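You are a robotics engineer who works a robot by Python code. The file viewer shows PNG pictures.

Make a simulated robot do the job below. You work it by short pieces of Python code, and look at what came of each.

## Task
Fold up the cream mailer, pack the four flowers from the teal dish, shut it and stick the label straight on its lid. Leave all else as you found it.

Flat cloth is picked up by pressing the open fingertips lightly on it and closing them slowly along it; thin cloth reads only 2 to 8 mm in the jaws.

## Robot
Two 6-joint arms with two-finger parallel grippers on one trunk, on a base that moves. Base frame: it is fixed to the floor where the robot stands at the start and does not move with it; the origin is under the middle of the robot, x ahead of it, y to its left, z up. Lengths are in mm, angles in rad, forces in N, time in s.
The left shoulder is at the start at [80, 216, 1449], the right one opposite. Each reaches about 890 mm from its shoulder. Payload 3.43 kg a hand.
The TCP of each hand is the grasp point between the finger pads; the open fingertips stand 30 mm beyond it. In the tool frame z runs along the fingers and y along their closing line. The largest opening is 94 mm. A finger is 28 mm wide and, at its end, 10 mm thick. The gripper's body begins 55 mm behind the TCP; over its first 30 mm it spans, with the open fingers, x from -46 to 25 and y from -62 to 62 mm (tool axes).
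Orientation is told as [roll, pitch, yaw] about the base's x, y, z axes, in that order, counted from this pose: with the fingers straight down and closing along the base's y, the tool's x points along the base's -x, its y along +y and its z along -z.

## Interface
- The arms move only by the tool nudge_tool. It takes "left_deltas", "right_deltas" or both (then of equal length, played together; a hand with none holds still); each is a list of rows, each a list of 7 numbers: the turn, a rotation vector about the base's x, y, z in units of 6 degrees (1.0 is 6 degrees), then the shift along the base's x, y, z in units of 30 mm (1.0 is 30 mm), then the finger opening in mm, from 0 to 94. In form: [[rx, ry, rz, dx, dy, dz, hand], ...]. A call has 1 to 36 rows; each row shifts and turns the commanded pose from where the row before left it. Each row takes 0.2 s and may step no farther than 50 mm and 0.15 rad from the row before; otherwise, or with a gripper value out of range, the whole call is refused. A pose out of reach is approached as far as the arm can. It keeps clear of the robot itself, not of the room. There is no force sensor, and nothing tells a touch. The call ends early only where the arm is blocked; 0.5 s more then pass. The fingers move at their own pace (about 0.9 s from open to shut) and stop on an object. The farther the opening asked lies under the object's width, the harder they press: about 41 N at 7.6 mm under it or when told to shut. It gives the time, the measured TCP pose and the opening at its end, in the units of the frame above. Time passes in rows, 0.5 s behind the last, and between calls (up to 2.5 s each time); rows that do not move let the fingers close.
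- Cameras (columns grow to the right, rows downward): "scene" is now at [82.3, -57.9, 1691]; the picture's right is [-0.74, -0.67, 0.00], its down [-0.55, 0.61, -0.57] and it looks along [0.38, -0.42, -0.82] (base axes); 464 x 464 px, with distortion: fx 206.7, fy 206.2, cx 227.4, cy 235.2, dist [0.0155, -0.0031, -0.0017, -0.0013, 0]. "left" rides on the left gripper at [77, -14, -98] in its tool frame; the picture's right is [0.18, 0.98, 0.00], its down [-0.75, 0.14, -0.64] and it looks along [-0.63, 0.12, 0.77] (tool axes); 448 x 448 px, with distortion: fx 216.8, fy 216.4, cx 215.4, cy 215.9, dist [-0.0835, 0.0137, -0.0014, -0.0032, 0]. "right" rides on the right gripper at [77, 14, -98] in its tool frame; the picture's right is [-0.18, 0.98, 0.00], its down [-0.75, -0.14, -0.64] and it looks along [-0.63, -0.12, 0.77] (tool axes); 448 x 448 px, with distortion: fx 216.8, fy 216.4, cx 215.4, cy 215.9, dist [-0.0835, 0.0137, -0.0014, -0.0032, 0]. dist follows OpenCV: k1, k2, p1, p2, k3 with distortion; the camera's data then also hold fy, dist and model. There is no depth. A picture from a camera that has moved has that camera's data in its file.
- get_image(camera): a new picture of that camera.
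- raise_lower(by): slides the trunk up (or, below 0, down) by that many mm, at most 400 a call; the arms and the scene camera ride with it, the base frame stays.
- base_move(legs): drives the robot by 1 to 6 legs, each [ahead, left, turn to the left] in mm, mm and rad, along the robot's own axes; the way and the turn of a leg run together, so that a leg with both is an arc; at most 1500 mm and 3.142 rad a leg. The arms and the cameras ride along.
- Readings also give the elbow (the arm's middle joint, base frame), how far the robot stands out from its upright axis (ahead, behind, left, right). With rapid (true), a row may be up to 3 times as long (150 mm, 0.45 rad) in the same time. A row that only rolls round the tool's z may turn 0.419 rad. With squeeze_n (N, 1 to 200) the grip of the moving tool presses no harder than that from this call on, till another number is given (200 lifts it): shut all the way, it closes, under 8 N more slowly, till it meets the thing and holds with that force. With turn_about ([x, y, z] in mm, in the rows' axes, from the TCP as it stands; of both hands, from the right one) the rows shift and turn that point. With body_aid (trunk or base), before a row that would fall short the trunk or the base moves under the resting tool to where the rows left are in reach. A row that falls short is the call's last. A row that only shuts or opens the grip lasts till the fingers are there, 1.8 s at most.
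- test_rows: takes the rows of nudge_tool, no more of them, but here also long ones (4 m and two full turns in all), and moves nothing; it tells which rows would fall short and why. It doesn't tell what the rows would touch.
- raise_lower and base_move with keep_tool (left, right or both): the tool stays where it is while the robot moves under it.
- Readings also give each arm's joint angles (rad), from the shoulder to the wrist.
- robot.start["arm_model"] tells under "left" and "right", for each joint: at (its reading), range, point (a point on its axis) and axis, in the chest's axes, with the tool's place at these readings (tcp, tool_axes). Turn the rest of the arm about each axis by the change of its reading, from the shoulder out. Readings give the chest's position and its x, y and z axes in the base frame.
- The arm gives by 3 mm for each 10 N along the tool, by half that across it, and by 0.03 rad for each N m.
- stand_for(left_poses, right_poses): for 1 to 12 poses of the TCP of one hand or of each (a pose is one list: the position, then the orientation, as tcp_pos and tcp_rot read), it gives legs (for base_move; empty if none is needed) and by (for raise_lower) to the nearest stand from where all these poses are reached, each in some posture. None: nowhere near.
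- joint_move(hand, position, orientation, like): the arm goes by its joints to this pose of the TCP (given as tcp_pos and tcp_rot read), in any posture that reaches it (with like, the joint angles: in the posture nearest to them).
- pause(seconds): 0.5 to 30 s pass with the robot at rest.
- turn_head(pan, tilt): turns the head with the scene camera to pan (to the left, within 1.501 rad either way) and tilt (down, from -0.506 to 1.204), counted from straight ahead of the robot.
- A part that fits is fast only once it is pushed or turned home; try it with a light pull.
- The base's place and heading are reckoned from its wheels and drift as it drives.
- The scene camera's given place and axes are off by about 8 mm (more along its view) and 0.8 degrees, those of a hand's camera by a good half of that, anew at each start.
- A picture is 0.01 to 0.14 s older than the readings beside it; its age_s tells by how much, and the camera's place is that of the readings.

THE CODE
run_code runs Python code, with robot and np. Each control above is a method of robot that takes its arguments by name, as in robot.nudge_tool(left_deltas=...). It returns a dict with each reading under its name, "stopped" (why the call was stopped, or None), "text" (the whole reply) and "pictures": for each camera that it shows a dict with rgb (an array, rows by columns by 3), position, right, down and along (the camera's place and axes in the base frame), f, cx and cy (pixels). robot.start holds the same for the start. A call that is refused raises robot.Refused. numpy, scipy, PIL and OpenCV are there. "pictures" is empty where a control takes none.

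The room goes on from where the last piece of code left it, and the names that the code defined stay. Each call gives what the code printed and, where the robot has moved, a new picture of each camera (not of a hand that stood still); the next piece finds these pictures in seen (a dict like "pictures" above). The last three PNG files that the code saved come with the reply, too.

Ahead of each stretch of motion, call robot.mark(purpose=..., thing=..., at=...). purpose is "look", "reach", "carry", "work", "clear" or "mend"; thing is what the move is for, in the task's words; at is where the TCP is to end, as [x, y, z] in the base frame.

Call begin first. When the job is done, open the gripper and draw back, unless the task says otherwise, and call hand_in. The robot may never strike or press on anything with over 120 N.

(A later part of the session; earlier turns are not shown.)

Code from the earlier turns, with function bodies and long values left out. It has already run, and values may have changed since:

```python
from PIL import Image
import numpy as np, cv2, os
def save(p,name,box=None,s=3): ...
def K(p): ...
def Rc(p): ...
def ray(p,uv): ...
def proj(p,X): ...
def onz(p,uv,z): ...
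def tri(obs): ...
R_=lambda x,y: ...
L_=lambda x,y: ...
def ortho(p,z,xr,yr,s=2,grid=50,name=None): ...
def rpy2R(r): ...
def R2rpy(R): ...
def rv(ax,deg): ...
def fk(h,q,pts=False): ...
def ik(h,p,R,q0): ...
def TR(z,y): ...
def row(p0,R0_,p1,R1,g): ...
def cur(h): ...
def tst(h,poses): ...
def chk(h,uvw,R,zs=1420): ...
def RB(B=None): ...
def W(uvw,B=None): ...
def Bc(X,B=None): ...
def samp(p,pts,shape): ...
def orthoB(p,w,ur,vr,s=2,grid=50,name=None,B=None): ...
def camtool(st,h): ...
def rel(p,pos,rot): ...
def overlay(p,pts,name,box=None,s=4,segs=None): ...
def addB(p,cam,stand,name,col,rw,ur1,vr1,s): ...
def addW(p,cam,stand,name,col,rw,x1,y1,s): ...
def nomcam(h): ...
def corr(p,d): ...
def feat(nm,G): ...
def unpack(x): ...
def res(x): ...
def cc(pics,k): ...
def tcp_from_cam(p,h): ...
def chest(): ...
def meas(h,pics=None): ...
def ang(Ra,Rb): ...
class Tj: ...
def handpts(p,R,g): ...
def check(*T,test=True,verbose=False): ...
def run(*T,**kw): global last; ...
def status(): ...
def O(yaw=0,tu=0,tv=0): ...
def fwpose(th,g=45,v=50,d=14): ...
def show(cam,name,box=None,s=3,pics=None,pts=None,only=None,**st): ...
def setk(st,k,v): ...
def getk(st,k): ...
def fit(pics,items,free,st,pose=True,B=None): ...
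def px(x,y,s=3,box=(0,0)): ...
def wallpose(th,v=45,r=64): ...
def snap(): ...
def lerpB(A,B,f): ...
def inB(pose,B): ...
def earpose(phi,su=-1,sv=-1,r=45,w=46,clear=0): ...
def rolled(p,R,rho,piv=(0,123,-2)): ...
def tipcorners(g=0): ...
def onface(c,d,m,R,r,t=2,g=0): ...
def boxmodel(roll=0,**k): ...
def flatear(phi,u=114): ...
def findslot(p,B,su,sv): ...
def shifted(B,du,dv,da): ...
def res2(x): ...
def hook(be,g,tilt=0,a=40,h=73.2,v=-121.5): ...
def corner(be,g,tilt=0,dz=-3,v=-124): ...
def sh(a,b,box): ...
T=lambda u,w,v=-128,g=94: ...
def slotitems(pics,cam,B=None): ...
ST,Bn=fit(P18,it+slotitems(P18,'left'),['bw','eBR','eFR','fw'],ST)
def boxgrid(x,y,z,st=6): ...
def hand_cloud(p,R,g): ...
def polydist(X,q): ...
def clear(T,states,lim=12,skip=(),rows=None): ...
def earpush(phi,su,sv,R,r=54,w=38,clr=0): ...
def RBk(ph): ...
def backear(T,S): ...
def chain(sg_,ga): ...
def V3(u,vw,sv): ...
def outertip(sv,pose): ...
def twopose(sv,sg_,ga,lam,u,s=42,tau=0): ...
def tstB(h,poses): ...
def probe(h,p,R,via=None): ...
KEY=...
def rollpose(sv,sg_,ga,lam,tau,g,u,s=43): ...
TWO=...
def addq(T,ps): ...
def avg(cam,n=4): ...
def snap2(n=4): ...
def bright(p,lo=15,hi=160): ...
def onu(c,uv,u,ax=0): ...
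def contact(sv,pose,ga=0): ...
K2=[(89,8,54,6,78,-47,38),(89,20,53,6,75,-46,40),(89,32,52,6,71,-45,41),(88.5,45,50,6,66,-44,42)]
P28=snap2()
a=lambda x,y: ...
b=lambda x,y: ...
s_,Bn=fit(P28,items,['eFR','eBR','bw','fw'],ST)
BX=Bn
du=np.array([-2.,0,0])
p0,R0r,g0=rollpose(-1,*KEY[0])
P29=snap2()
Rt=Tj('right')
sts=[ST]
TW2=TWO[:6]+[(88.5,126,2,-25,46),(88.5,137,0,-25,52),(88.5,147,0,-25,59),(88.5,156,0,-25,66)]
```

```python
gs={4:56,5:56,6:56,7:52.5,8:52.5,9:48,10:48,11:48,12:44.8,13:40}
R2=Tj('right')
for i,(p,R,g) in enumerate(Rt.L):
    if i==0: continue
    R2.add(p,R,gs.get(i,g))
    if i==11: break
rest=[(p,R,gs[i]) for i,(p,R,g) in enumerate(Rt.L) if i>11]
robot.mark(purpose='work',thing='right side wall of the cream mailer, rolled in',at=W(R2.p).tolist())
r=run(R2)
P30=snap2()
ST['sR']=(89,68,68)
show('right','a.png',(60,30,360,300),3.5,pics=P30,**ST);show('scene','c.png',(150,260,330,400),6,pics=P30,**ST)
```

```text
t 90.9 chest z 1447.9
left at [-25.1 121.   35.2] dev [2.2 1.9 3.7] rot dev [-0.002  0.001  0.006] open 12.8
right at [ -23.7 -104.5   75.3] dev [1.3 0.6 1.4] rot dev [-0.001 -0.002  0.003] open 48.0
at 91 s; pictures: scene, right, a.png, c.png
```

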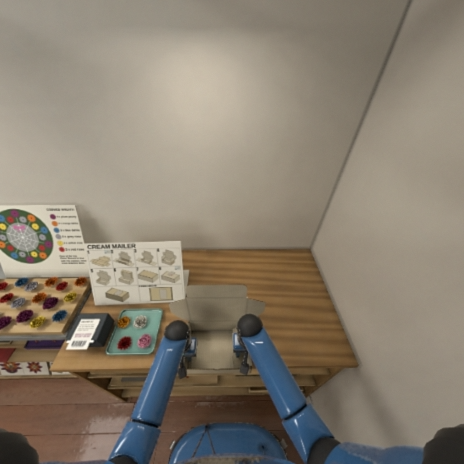

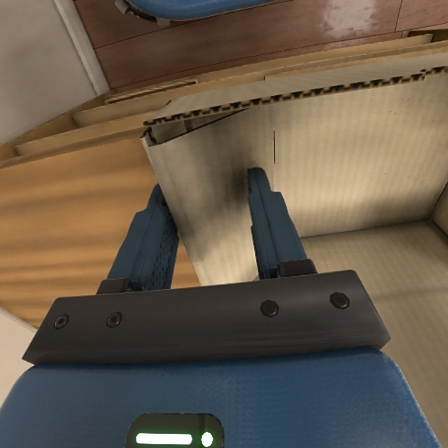

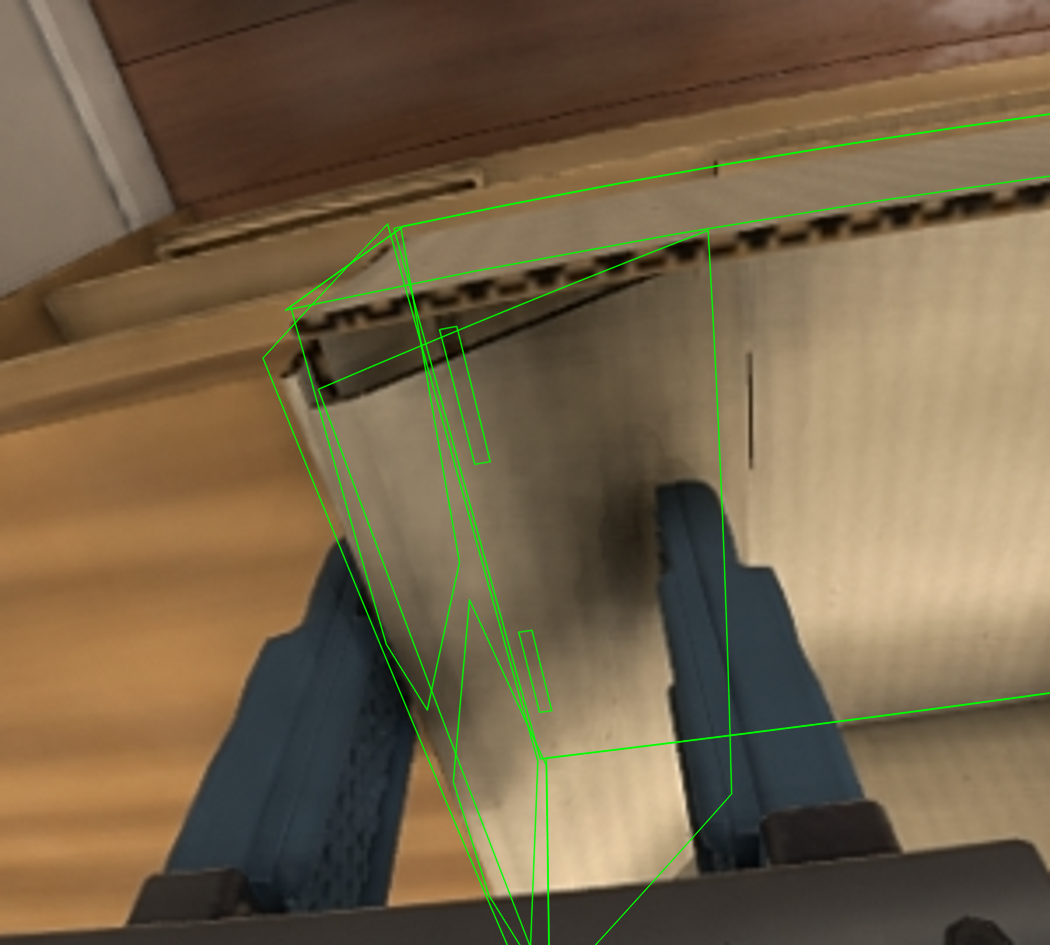

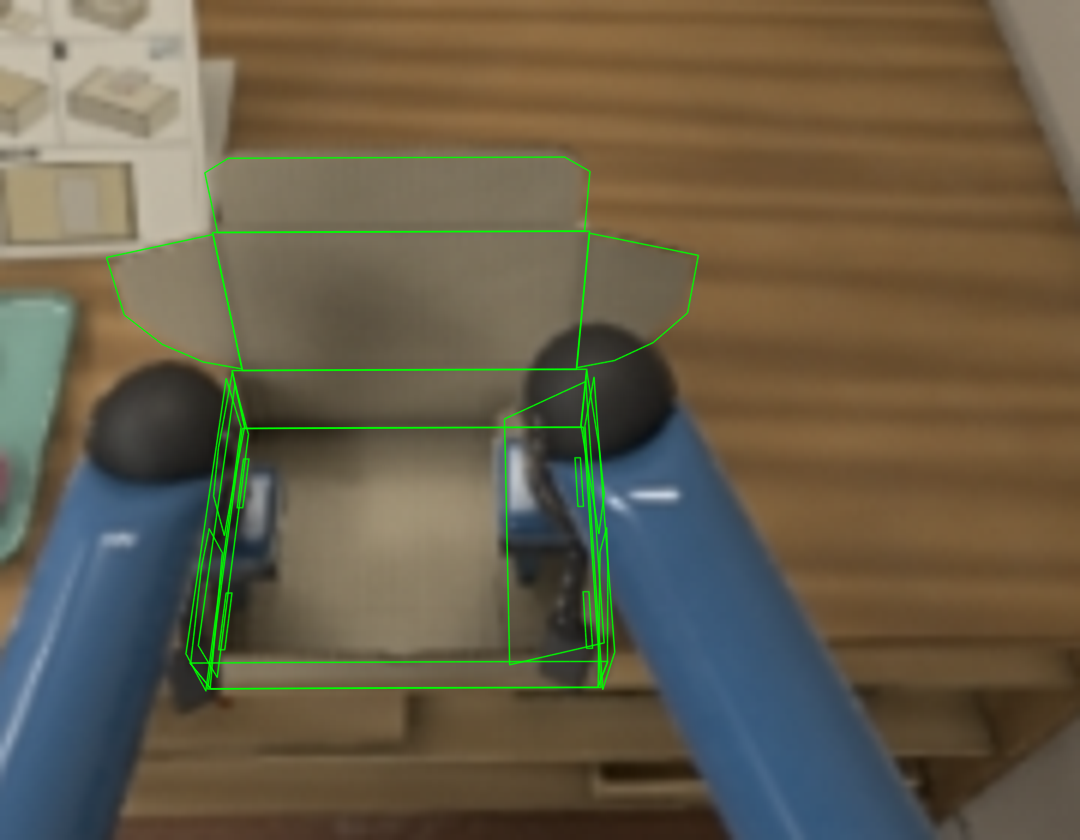

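```python
c=cc(P30,'right');f=lambda x,y:px(x,y,3.5,(60,30))
for xy,w in[((283,375),81),((308,408),81),((340,400),81),((400,238),0),((1000,198),78),((310,322),78),((840,724),0),((750,355),25),((750,467),25),((480,870),81)]:
    print(xy,Bc(onz(c,f(*xy),W([0,0,w])[2])).round(1))
c=cc(P30,'left')
save(P30['left'],'a.png',(170,125,270,225),10)
```

```text
(283, 375) [ -78.3 -121.8   81. ]
(308, 408) [ -74.  -120.4   81. ]
(340, 400) [ -74.2 -116.3   81. ]
(400, 238) [ -76.9 -121.3    0. ]
(1000, 198) [-82.9 -41.6  78. ]
(310, 322) [ -82.6 -117.6   78. ]
(840, 724) [ 80.5 -25.5   0. ]
(750, 355) [-50.3 -57.9  25. ]
(750, 467) [-27.2 -58.3  25. ]
(480, 870) [  20.6 -122.3   81. ]
at 91 s; pictures: a.png
```

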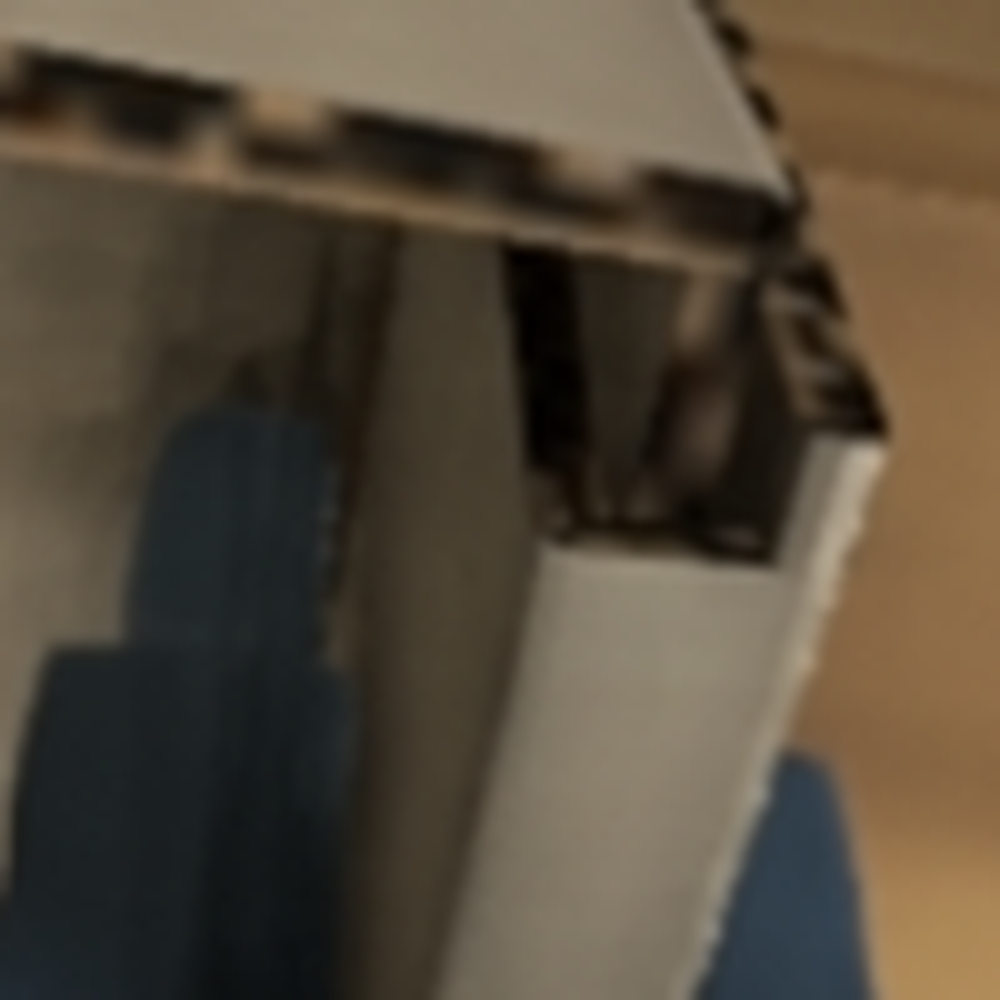

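```python
Rt=Tj('right')
for v,w,g in[(105.3,61.5,44.8),(107.5,49.8,40),(109.3,41,36),(112,38.5,30),(115,37.5,24),(117.3,37,18),(118.7,37,12.5),(119,37,6),(119,36,6),(119,32,9.2),(119,28,9.2),(119,24.5,9.2)]:
    Rt.add(np.array([-24.,-v,w]),O(0),g)
check(Rt)
robot.mark(purpose='work',thing='right inner wall of the cream mailer, pressed out and down',at=W([-24,-119,35]).tolist())
r=run(Rt)
P31=snap2()
save(bright(P31['right']),'a.png',(160,125,260,225),10);save(bright(P31['left']),'b.png',(170,125,270,225),10)
```

```text
rows 12
right ik err 0.0 maxdq 0.04 q6 -1.68..-1.52 q7 0.43..0.47 elbow min 1.57 step 12 0.000  minv(wrist/elbow) -251 low -5.5
hand gap 100 at row 1
every row is in reach
t 93.9 chest z 1448.6
left at [-27.1 122.1  35.1] dev [0.2 3.1 3.6] rot dev [0.001 0.003 0.005] open 12.8
right at [ -22.6 -117.3   37.5] dev [ 1.4  1.7 13. ] rot dev [ 0.    -0.009  0.005] open 13.7
at 94 s; pictures: scene, right, a.png, b.png
```

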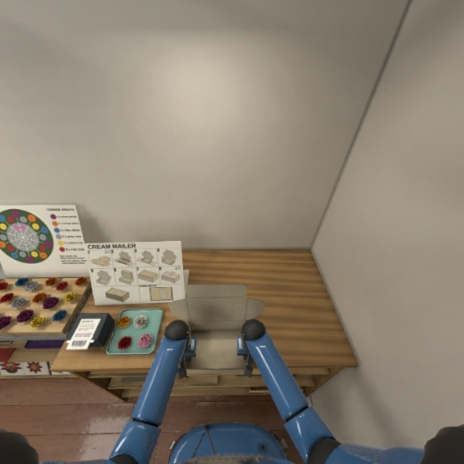

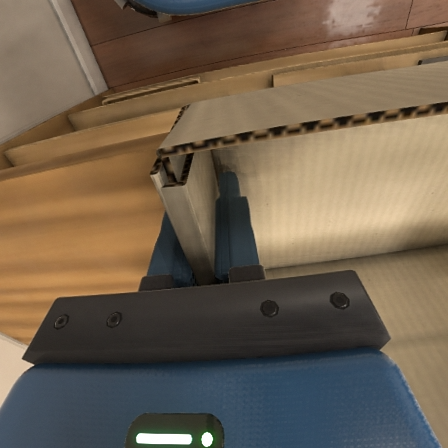

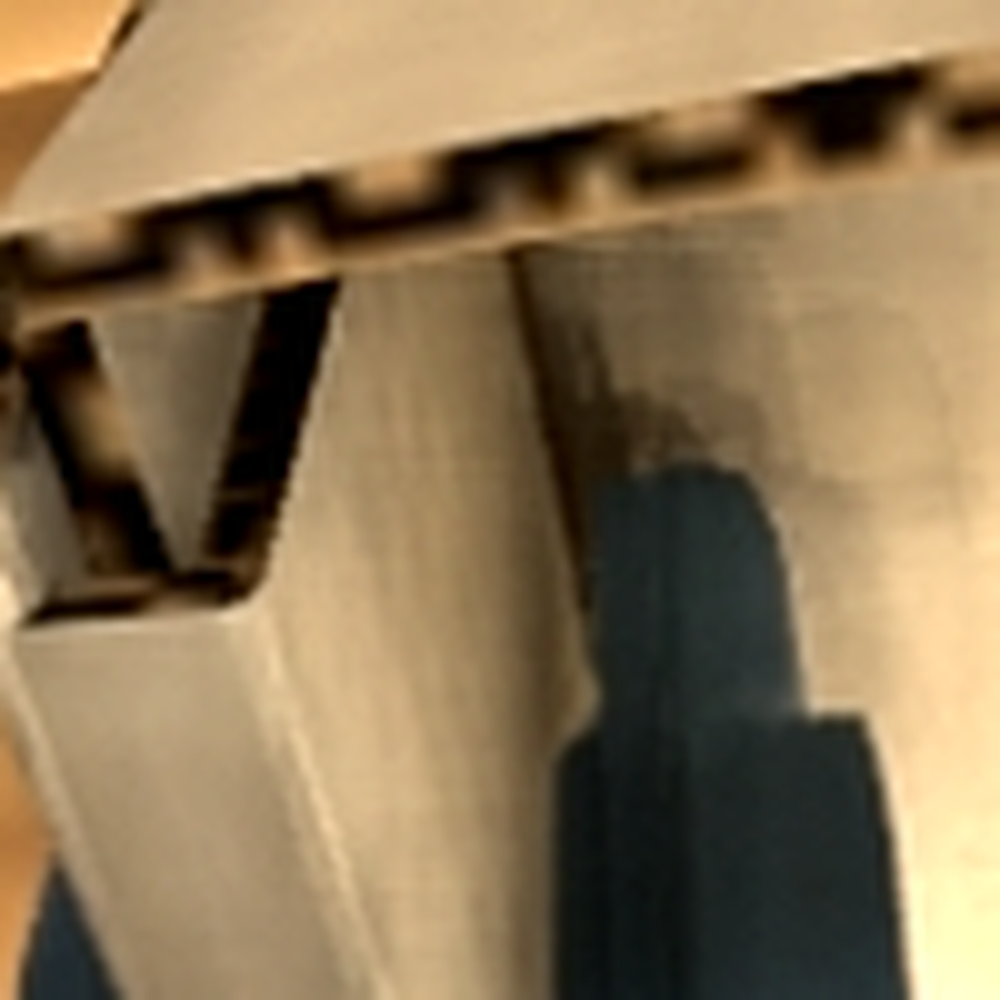

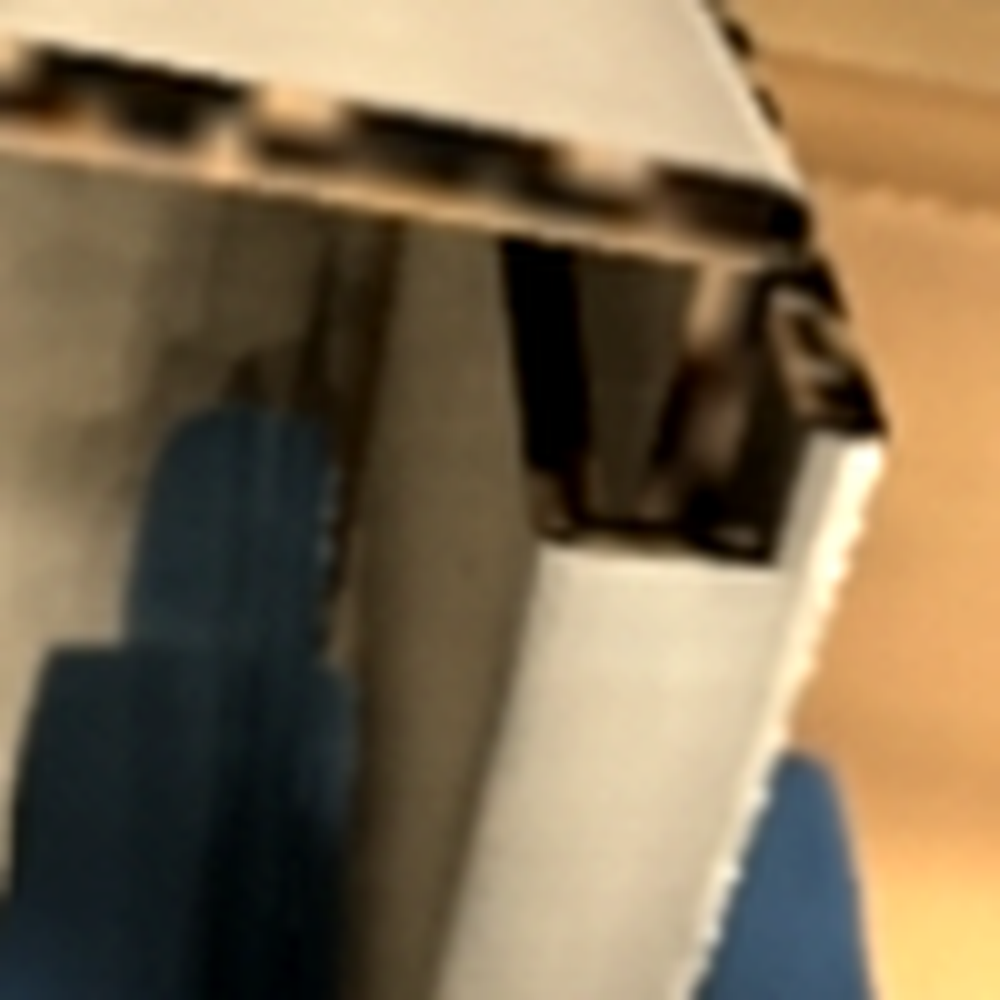

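```python
ST['sR']=(90,88,92)
pl,pr=Bc(meas('left')[0]),Bc(meas('right')[0]);print(pl,pr)
def lidframe(th,bw=85):
    "hinge point, lid direction, inner normal (box frame); th = lid's angle above level, toward the robot"
    H=np.array([79+78*np.cos(np.radians(bw)),0,78*np.sin(np.radians(bw))]);t=np.radians(th)
    return H,np.array([-np.cos(t),0,np.sin(t)]),np.array([-np.sin(t),0,-np.cos(t)])
def flappose(sv,th,f,lean=0,x=140,d=54,back=0,bw=85):
    H,ex,n=lidframe(th,bw);f=np.radians(f);dd=np.array([0,sv,0])*np.cos(f)+n*np.sin(f)
    l=np.radians(lean);z=-(ex*np.cos(l)+dd*np.sin(l));xx=dd*np.cos(l)-ex*np.sin(l);R=np.stack([xx,np.cross(z,xx),z],1)
    return H+[0,sv*113,0]+x*ex+d*dd-back*z,R
print(np.round(flappose(1,90,90)[1]-O(0),2),np.round(flappose(1,90,0)[1]-O(-90),2))
for du,dv in((50,-30),(90,-50),(130,-50)):
    B=shifted(BX,du,dv,0)
    for h,sv in(('left',1),('right',-1)):
        for lean in(0,10):
            out=[]
            for th,f,bk in((95,0,0),(95,92,0),(68,92,0),(42,92,0),(42,92,40)):
                p,R=inB(flappose(sv,th,f,lean,back=bk),B);a=probe(h,p,R);out.append((a[0],float(a[1][3]),float(a[1][5])))
            print(du,dv,h,lean,out)
```

```text
[-27.132 122.076  35.112] [ -22.574 -117.253   37.535]
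[[ 0.  0.  0.]
 [ 0.  0. -0.]
 [-0.  0.  0.]] [[ 0.  0.  0.]
 [ 0. -0. -0.]
 [ 0.  0.  0.]]
50 -30 left 0 [('SHORT 24.0 body', 0.01, -1.49), ('SHORT 54.0 body', 0.02, 0.25), ('ok', -0.11, 0.32), ('ok', -0.47, 0.7), ('ok', -0.51, 0.76)]
50 -30 left 10 [('SHORT 9.0 body', 0.2, -1.48), ('ok', -0.03, 0.25), ('ok', -0.19, 0.37), ('ok', -0.77, 0.99), ('ok', -0.83, 1.08)]
50 -30 right 0 [('SHORT 25.0 body', 0.01, -1.45), ('SHORT 50.0 body', 0.03, 0.3), ('ok', -0.14, 0.39), ('ok', -0.54, 0.81), ('ok', -0.58, 0.86)]
50 -30 right 10 [('SHORT 9.0 body', 0.2, -1.43), ('ok', -0.03, 0.3), ('ok', -0.23, 0.44), ('ok', -0.83, 1.09), ('ok', -0.88, 1.17)]
90 -50 left 0 [('ok', 0.01, -1.46), ('SHORT 31.0 body', 0.02, 0.27), ('ok', -0.12, 0.34), ('ok', -0.46, 0.67), ('ok', -0.48, 0.7)]
90 -50 left 10 [('ok', 0.19, -1.46), ('ok', -0.03, 0.27), ('ok', -0.2, 0.38), ('ok', -0.72, 0.93), ('ok', -0.76, 0.98)]
90 -50 right 0 [('ok', 0.01, -1.49), ('SHORT 38.0 body', 0.02, 0.24), ('ok', -0.1, 0.3), ('ok', -0.41, 0.6), ('ok', -0.44, 0.64)]
90 -50 right 10 [('ok', 0.19, -1.49), ('ok', -0.03, 0.24), ('ok', -0.17, 0.34), ('ok', -0.68, 0.86), ('ok', -0.72, 0.92)]
130 -50 left 0 [('ok', 0.01, -1.47), ('ok', 0.02, 0.25), ('ok', -0.11, 0.31), ('ok', -0.4, 0.58), ('ok', -0.41, 0.6)]
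130 -50 left 10 [('ok', 0.18, -1.48), ('ok', -0.03, 0.26), ('ok', -0.18, 0.35), ('ok', -0.64, 0.81), ('ok', -0.66, 0.85)]
130 -50 right 0 [('ok', 0.01, -1.5), ('ok', 0.02, 0.22), ('ok', -0.09, 0.27), ('ok', -0.35, 0.52), ('ok', -0.37, 0.54)]
130 -50 right 10 [('ok', 0.18, -1.51), ('ok', -0.02, 0.22), ('ok', -0.16, 0.3), ('ok', -0.58, 0.74), ('ok', -0.61, 0.78)]
at 94 s; pictures: scene
```

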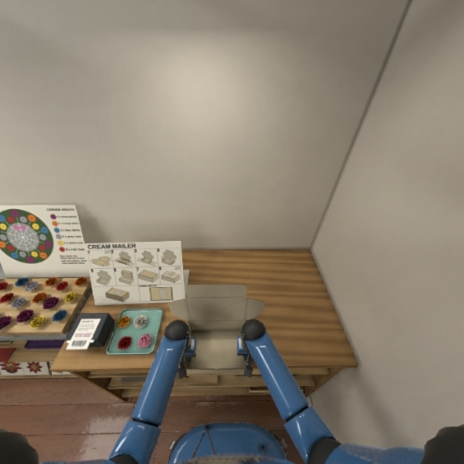

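```python
save(P31['scene'],'a.png',(55,230,205,365),7)
orthoB(cc(P31,'scene'),15,(-80,320),(100,640),2,name='b.png');
save(P31['left'],'c.png',(300,200,448,420),5)
```

```text
at 94 s; pictures: a.png, b.png, c.png
```

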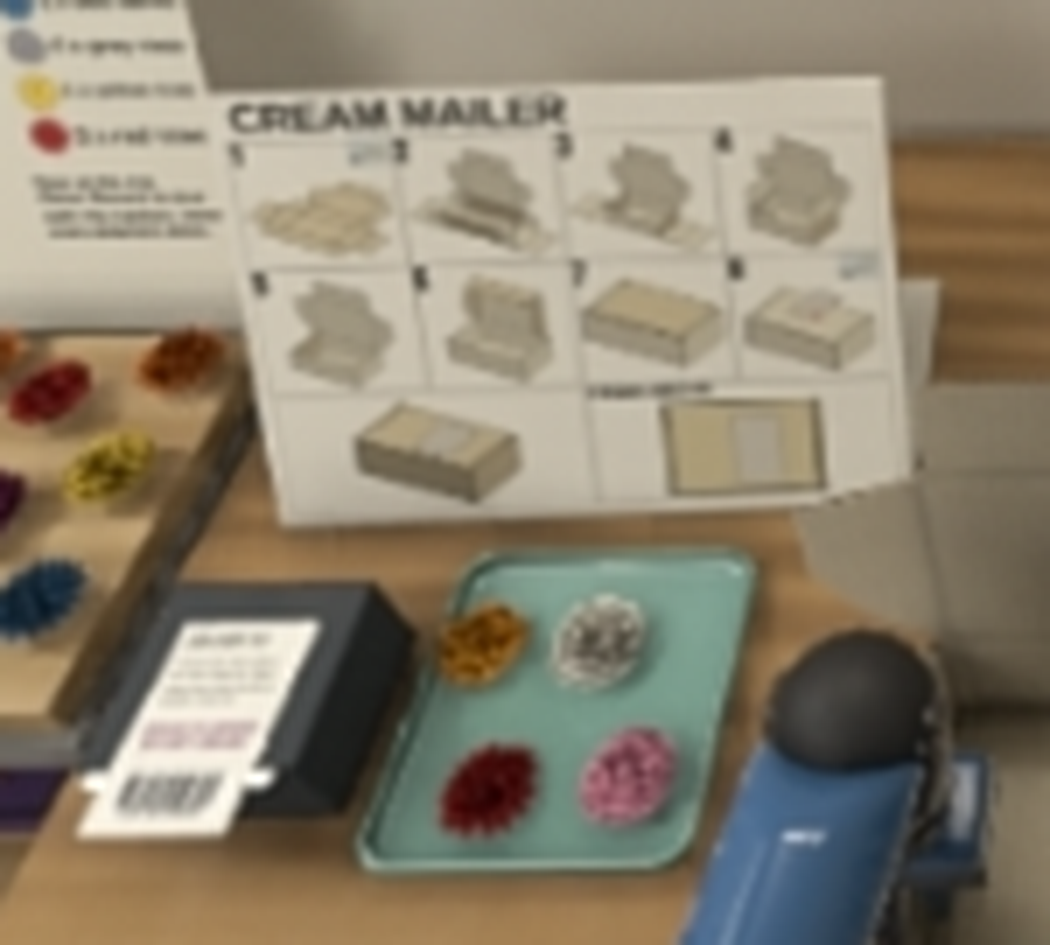

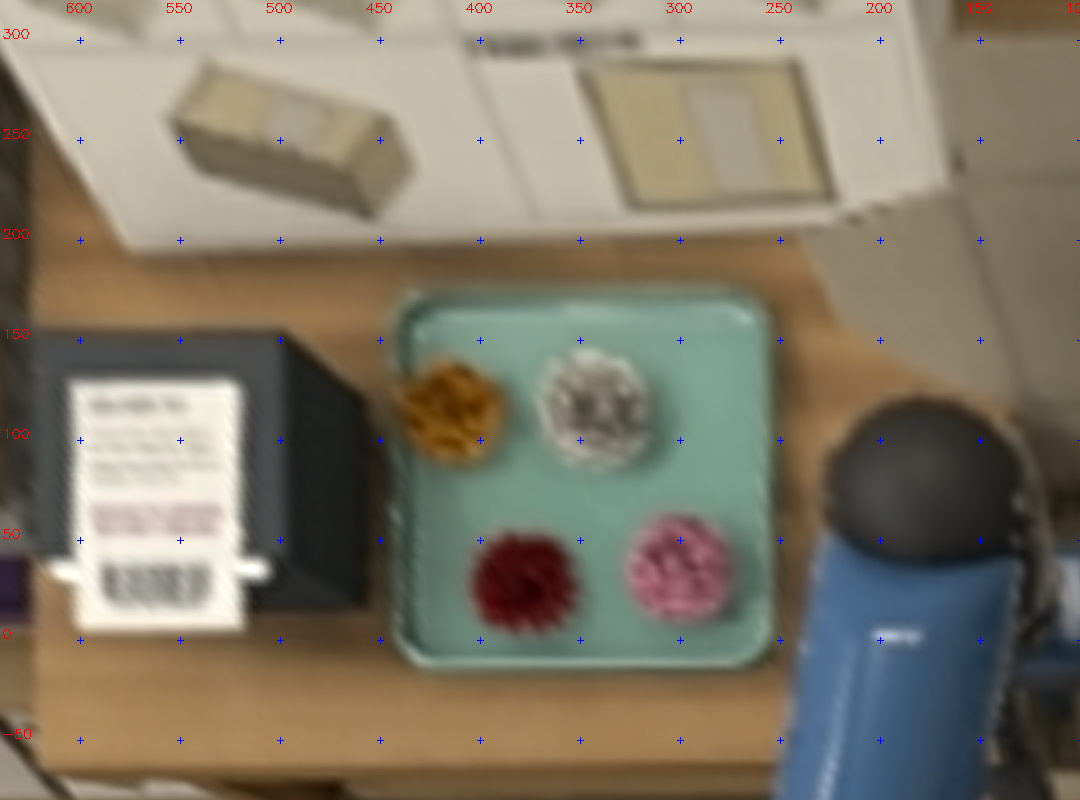

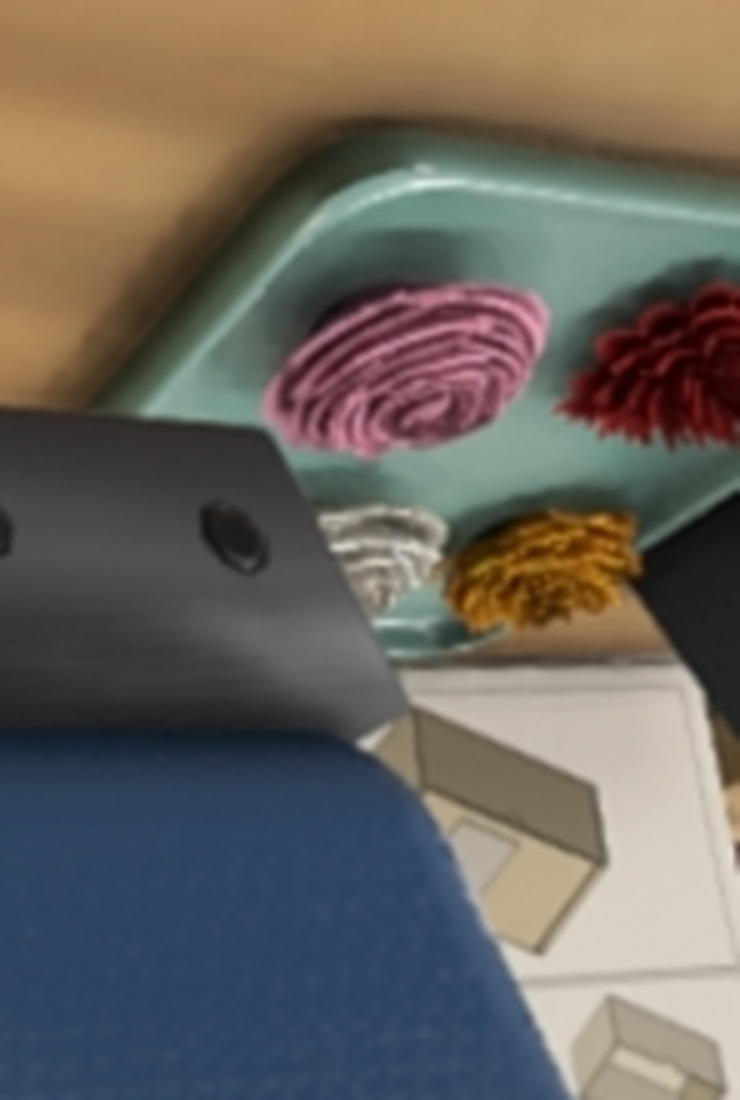

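```python
L=Tj('left');Rt=Tj('right');print(L.p,Rt.p)
L.add(np.array([-27.5,120.5,33.5]),None,5).add(np.array([-27.5,120.5,34.8]),None,5)
Rt.add(np.array([-23.5,-118.5,31]),None,5).add(np.array([-23.5,-118.5,37.0]),None,5)
D=np.array([112.,-70,0])
a0,b0=L.p.copy(),Rt.p.copy()
for f in(.05,.17,.34,.52,.70,.85,.96,1):
    L.add(a0+f*D);Rt.add(b0+f*D)
for T in(L,Rt):
    T.wait(1,26);T.wait(1);p=T.p.copy()
    T.add(np.array([p[0]+2,p[1],58])).add(np.array([p[0]+9,p[1],90])).add(np.array([p[0]+18,p[1],112])).add(np.array([p[0]+22,p[1],120]))
check(L,Rt)
robot.mark(purpose='carry',thing='cream mailer, slid fully onto the table',at=W(a0+D).tolist())
r=run(L,Rt)
BX=shifted(BX,112,-68,0)
P32=snap2()
show('right','a.png',None,2.3,pics=P32,**ST);show('left','b.png',None,2.3,pics=P32,**ST);show('scene','c.png',(150,230,330,370),6,pics=P32,**ST)
```

```text
[-27.333 119.012  31.5  ] [ -24.  -119.    24.5]
rows 16
left ik err 0.0 maxdq 0.10 q6 -1.74..-1.49 q7 0.17..0.29 elbow min 1.24 step 33 0.000  minv(wrist/elbow) 50 low 1.5
right ik err 0.0 maxdq 0.10 q6 -1.75..-1.51 q7 0.15..0.42 elbow min 1.30 step 33 0.000  minv(wrist/elbow) -249 low -5.5
hand gap 114 at row 0
every row is in reach
t 98.5 chest z 1447.4
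left at [105.8  51.4 119.5] dev [-0.7  0.9 -0.5] rot dev [-0.001 -0.003 -0.001] open 26.3
right at [ 110.7 -188.6  119.9] dev [ 0.2 -0.1 -0.1] rot dev [ 0.001  0.005 -0.001] open 26.0
at 99 s; pictures: scene, right, left, a.png, b.png, c.png
```

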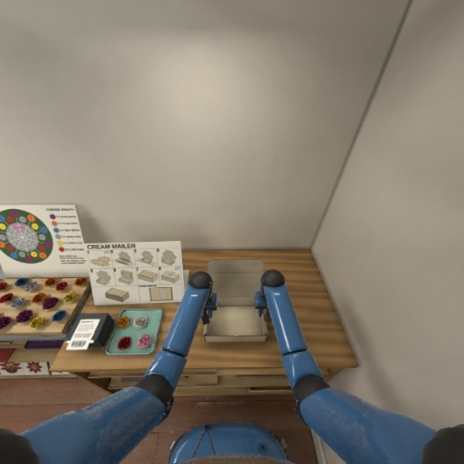

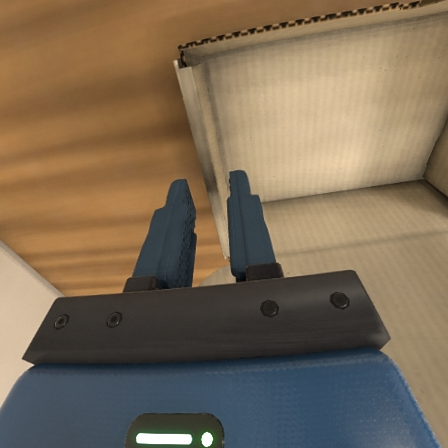

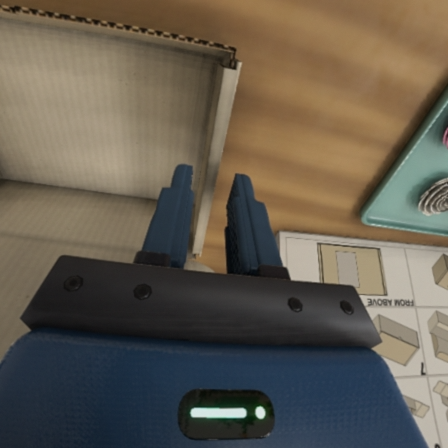

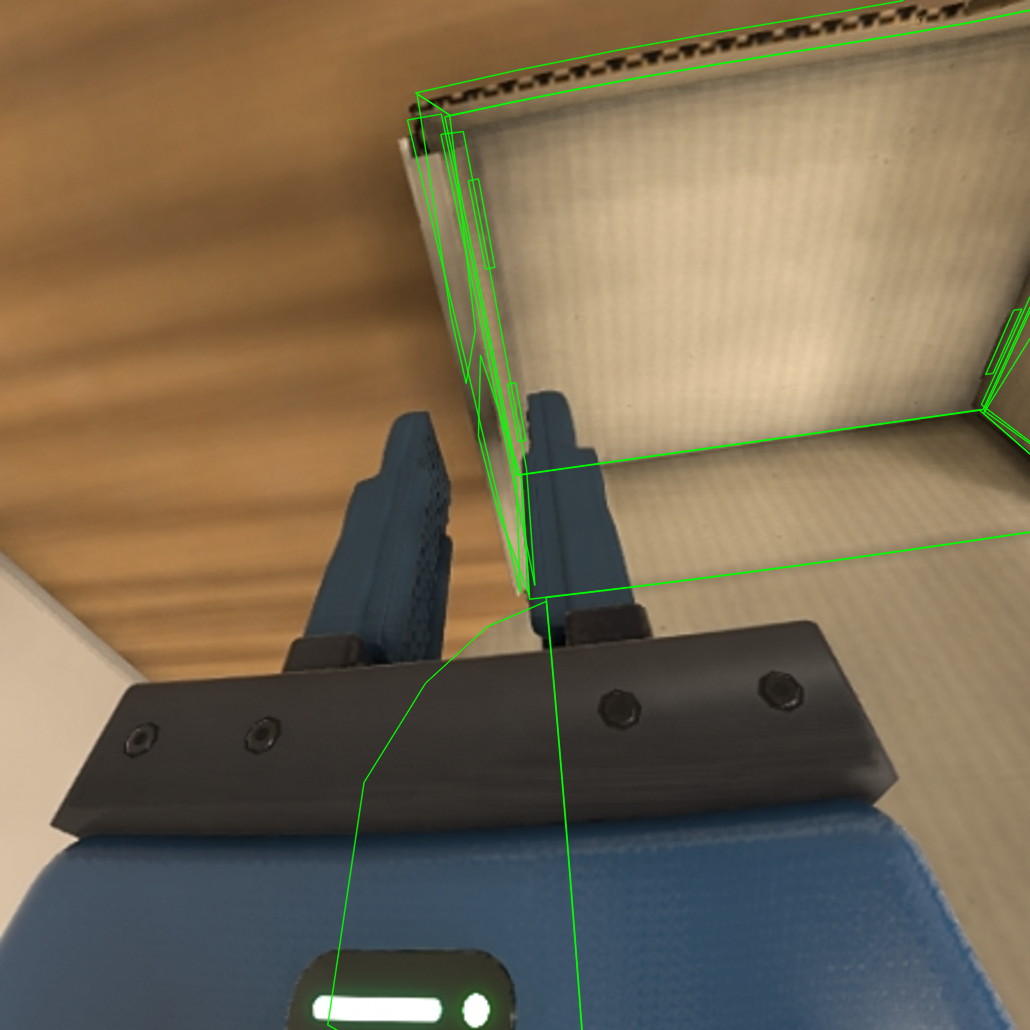

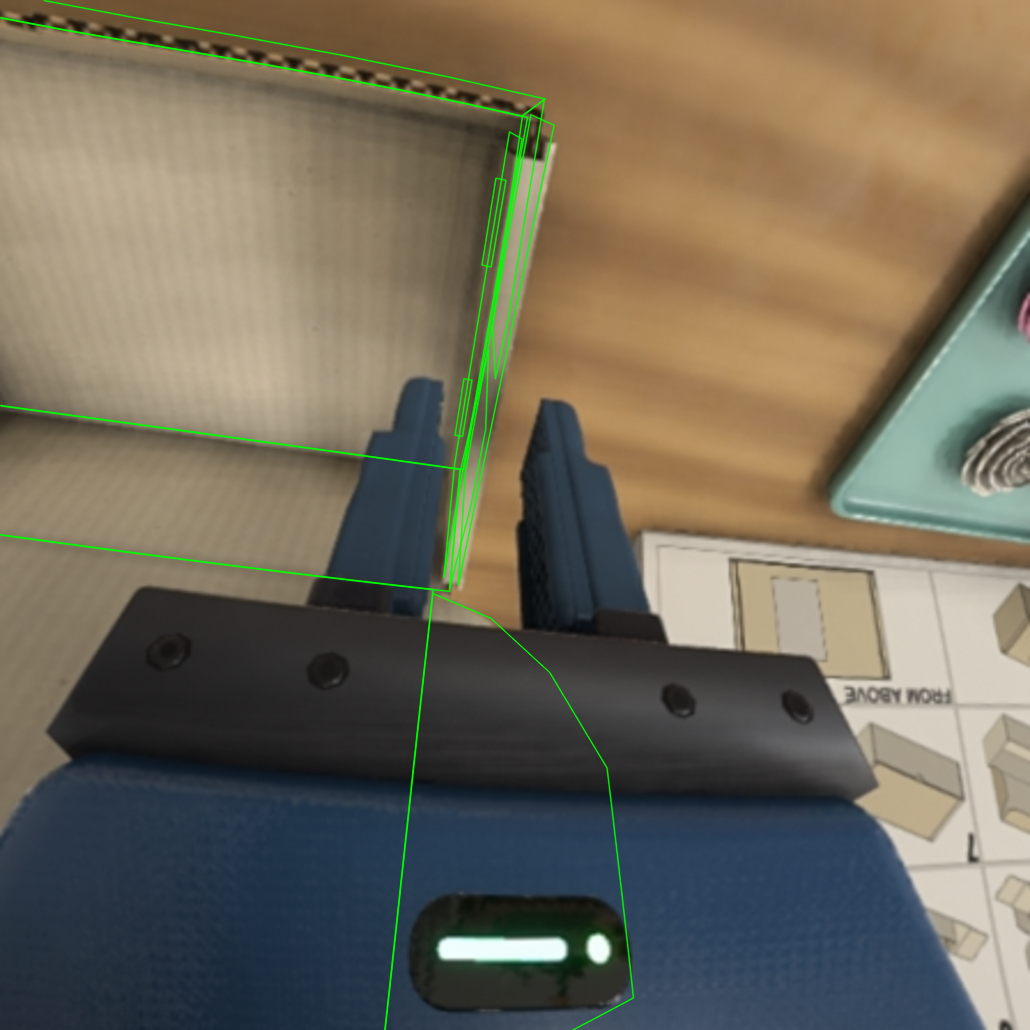

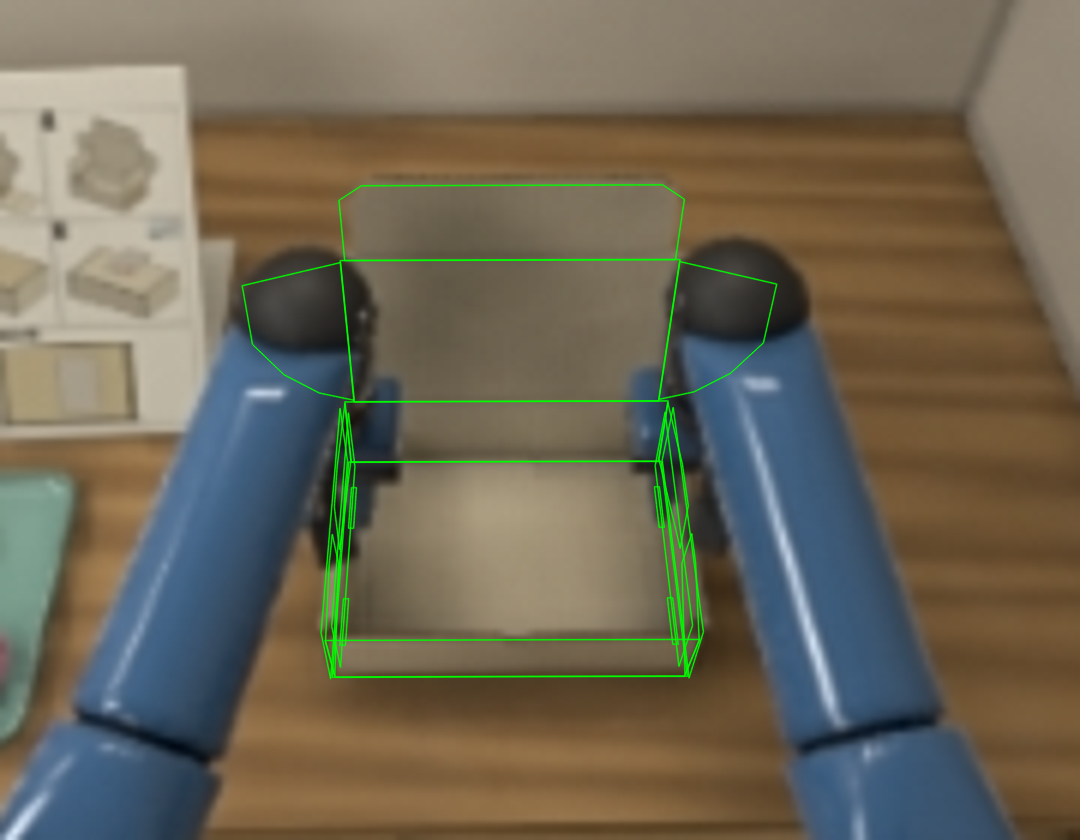

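```python
save(P32['left'],'a.png',(305,230,400,310),10)
A=np.array(Image.fromarray(bright(P32['left'])).crop((195,35,255,135)).resize((600,1000),Image.LANCZOS))
B_=np.array(Image.fromarray(bright(P32['right'],15,220)).crop((165,35,225,135)).resize((600,1000),Image.LANCZOS))
Image.fromarray(np.hstack([B_,A])).save('b.png')
save(bright(P32['right'],15,200),'c.png',(390,60,448,200),7)
```

```text
at 99 s; pictures: a.png, b.png, c.png
```

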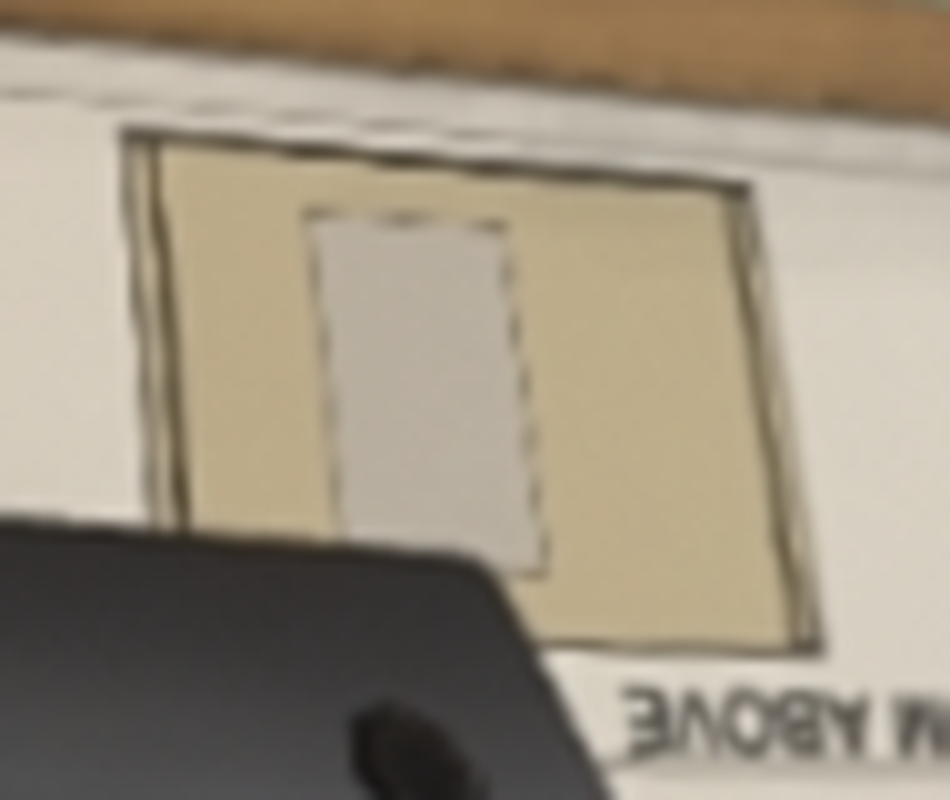

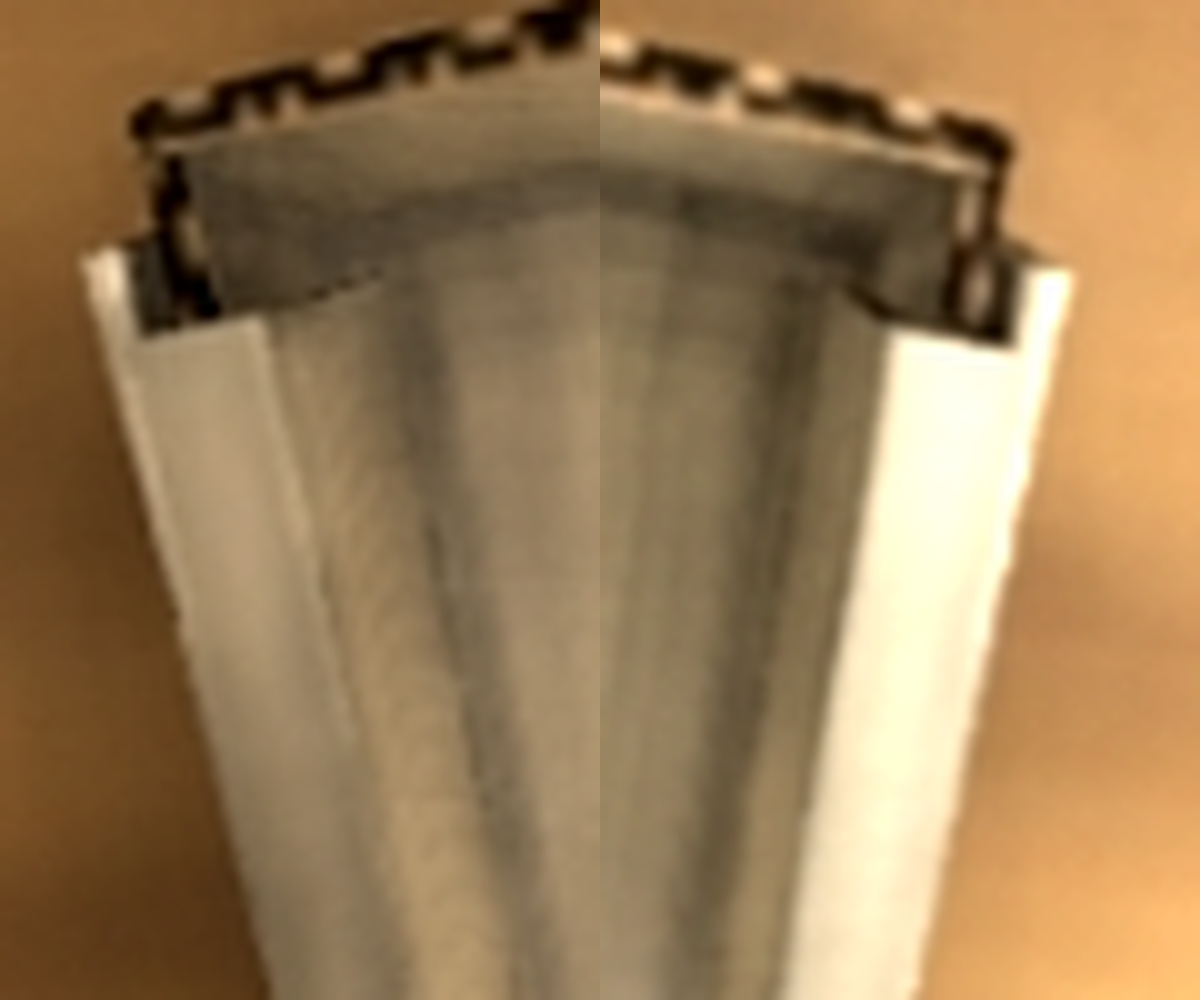

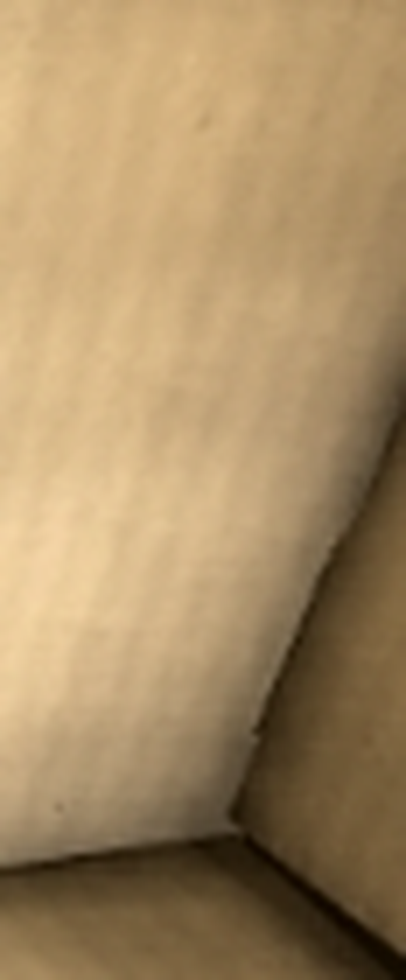

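```python
def colmask(p,kind):
    im=cv2.cvtColor(p['rgb'],cv2.COLOR_RGB2HSV).astype(int);h,s,v=im[...,0],im[...,1],im[...,2]
    return {'pink':(h>150)&(h<178)&(s>50)&(s<170)&(v>70),'red':((h>172)|(h<5))&(s>150)}[kind]
save(P28['left'],'a.png',(315,215,448,340),8)
im1=orthoB(cc(P31,'scene'),20,(-150,90),(300,540),2.5,grid=20)
im2=orthoB(cc(P28,'left'),20,(-150,90),(300,540),2.5,grid=20)
Image.fromarray(np.hstack([im1,im2])).save('b.png')
im1=orthoB(cc(P31,'scene'),10,(-150,90),(300,540),2.5,grid=20)
im2=orthoB(cc(P28,'left'),10,(-150,90),(300,540),2.5,grid=20)
Image.fromarray(np.hstack([im1,im2])).save('c.png')
```

```text
at 99 s; pictures: a.png, b.png, c.png
```

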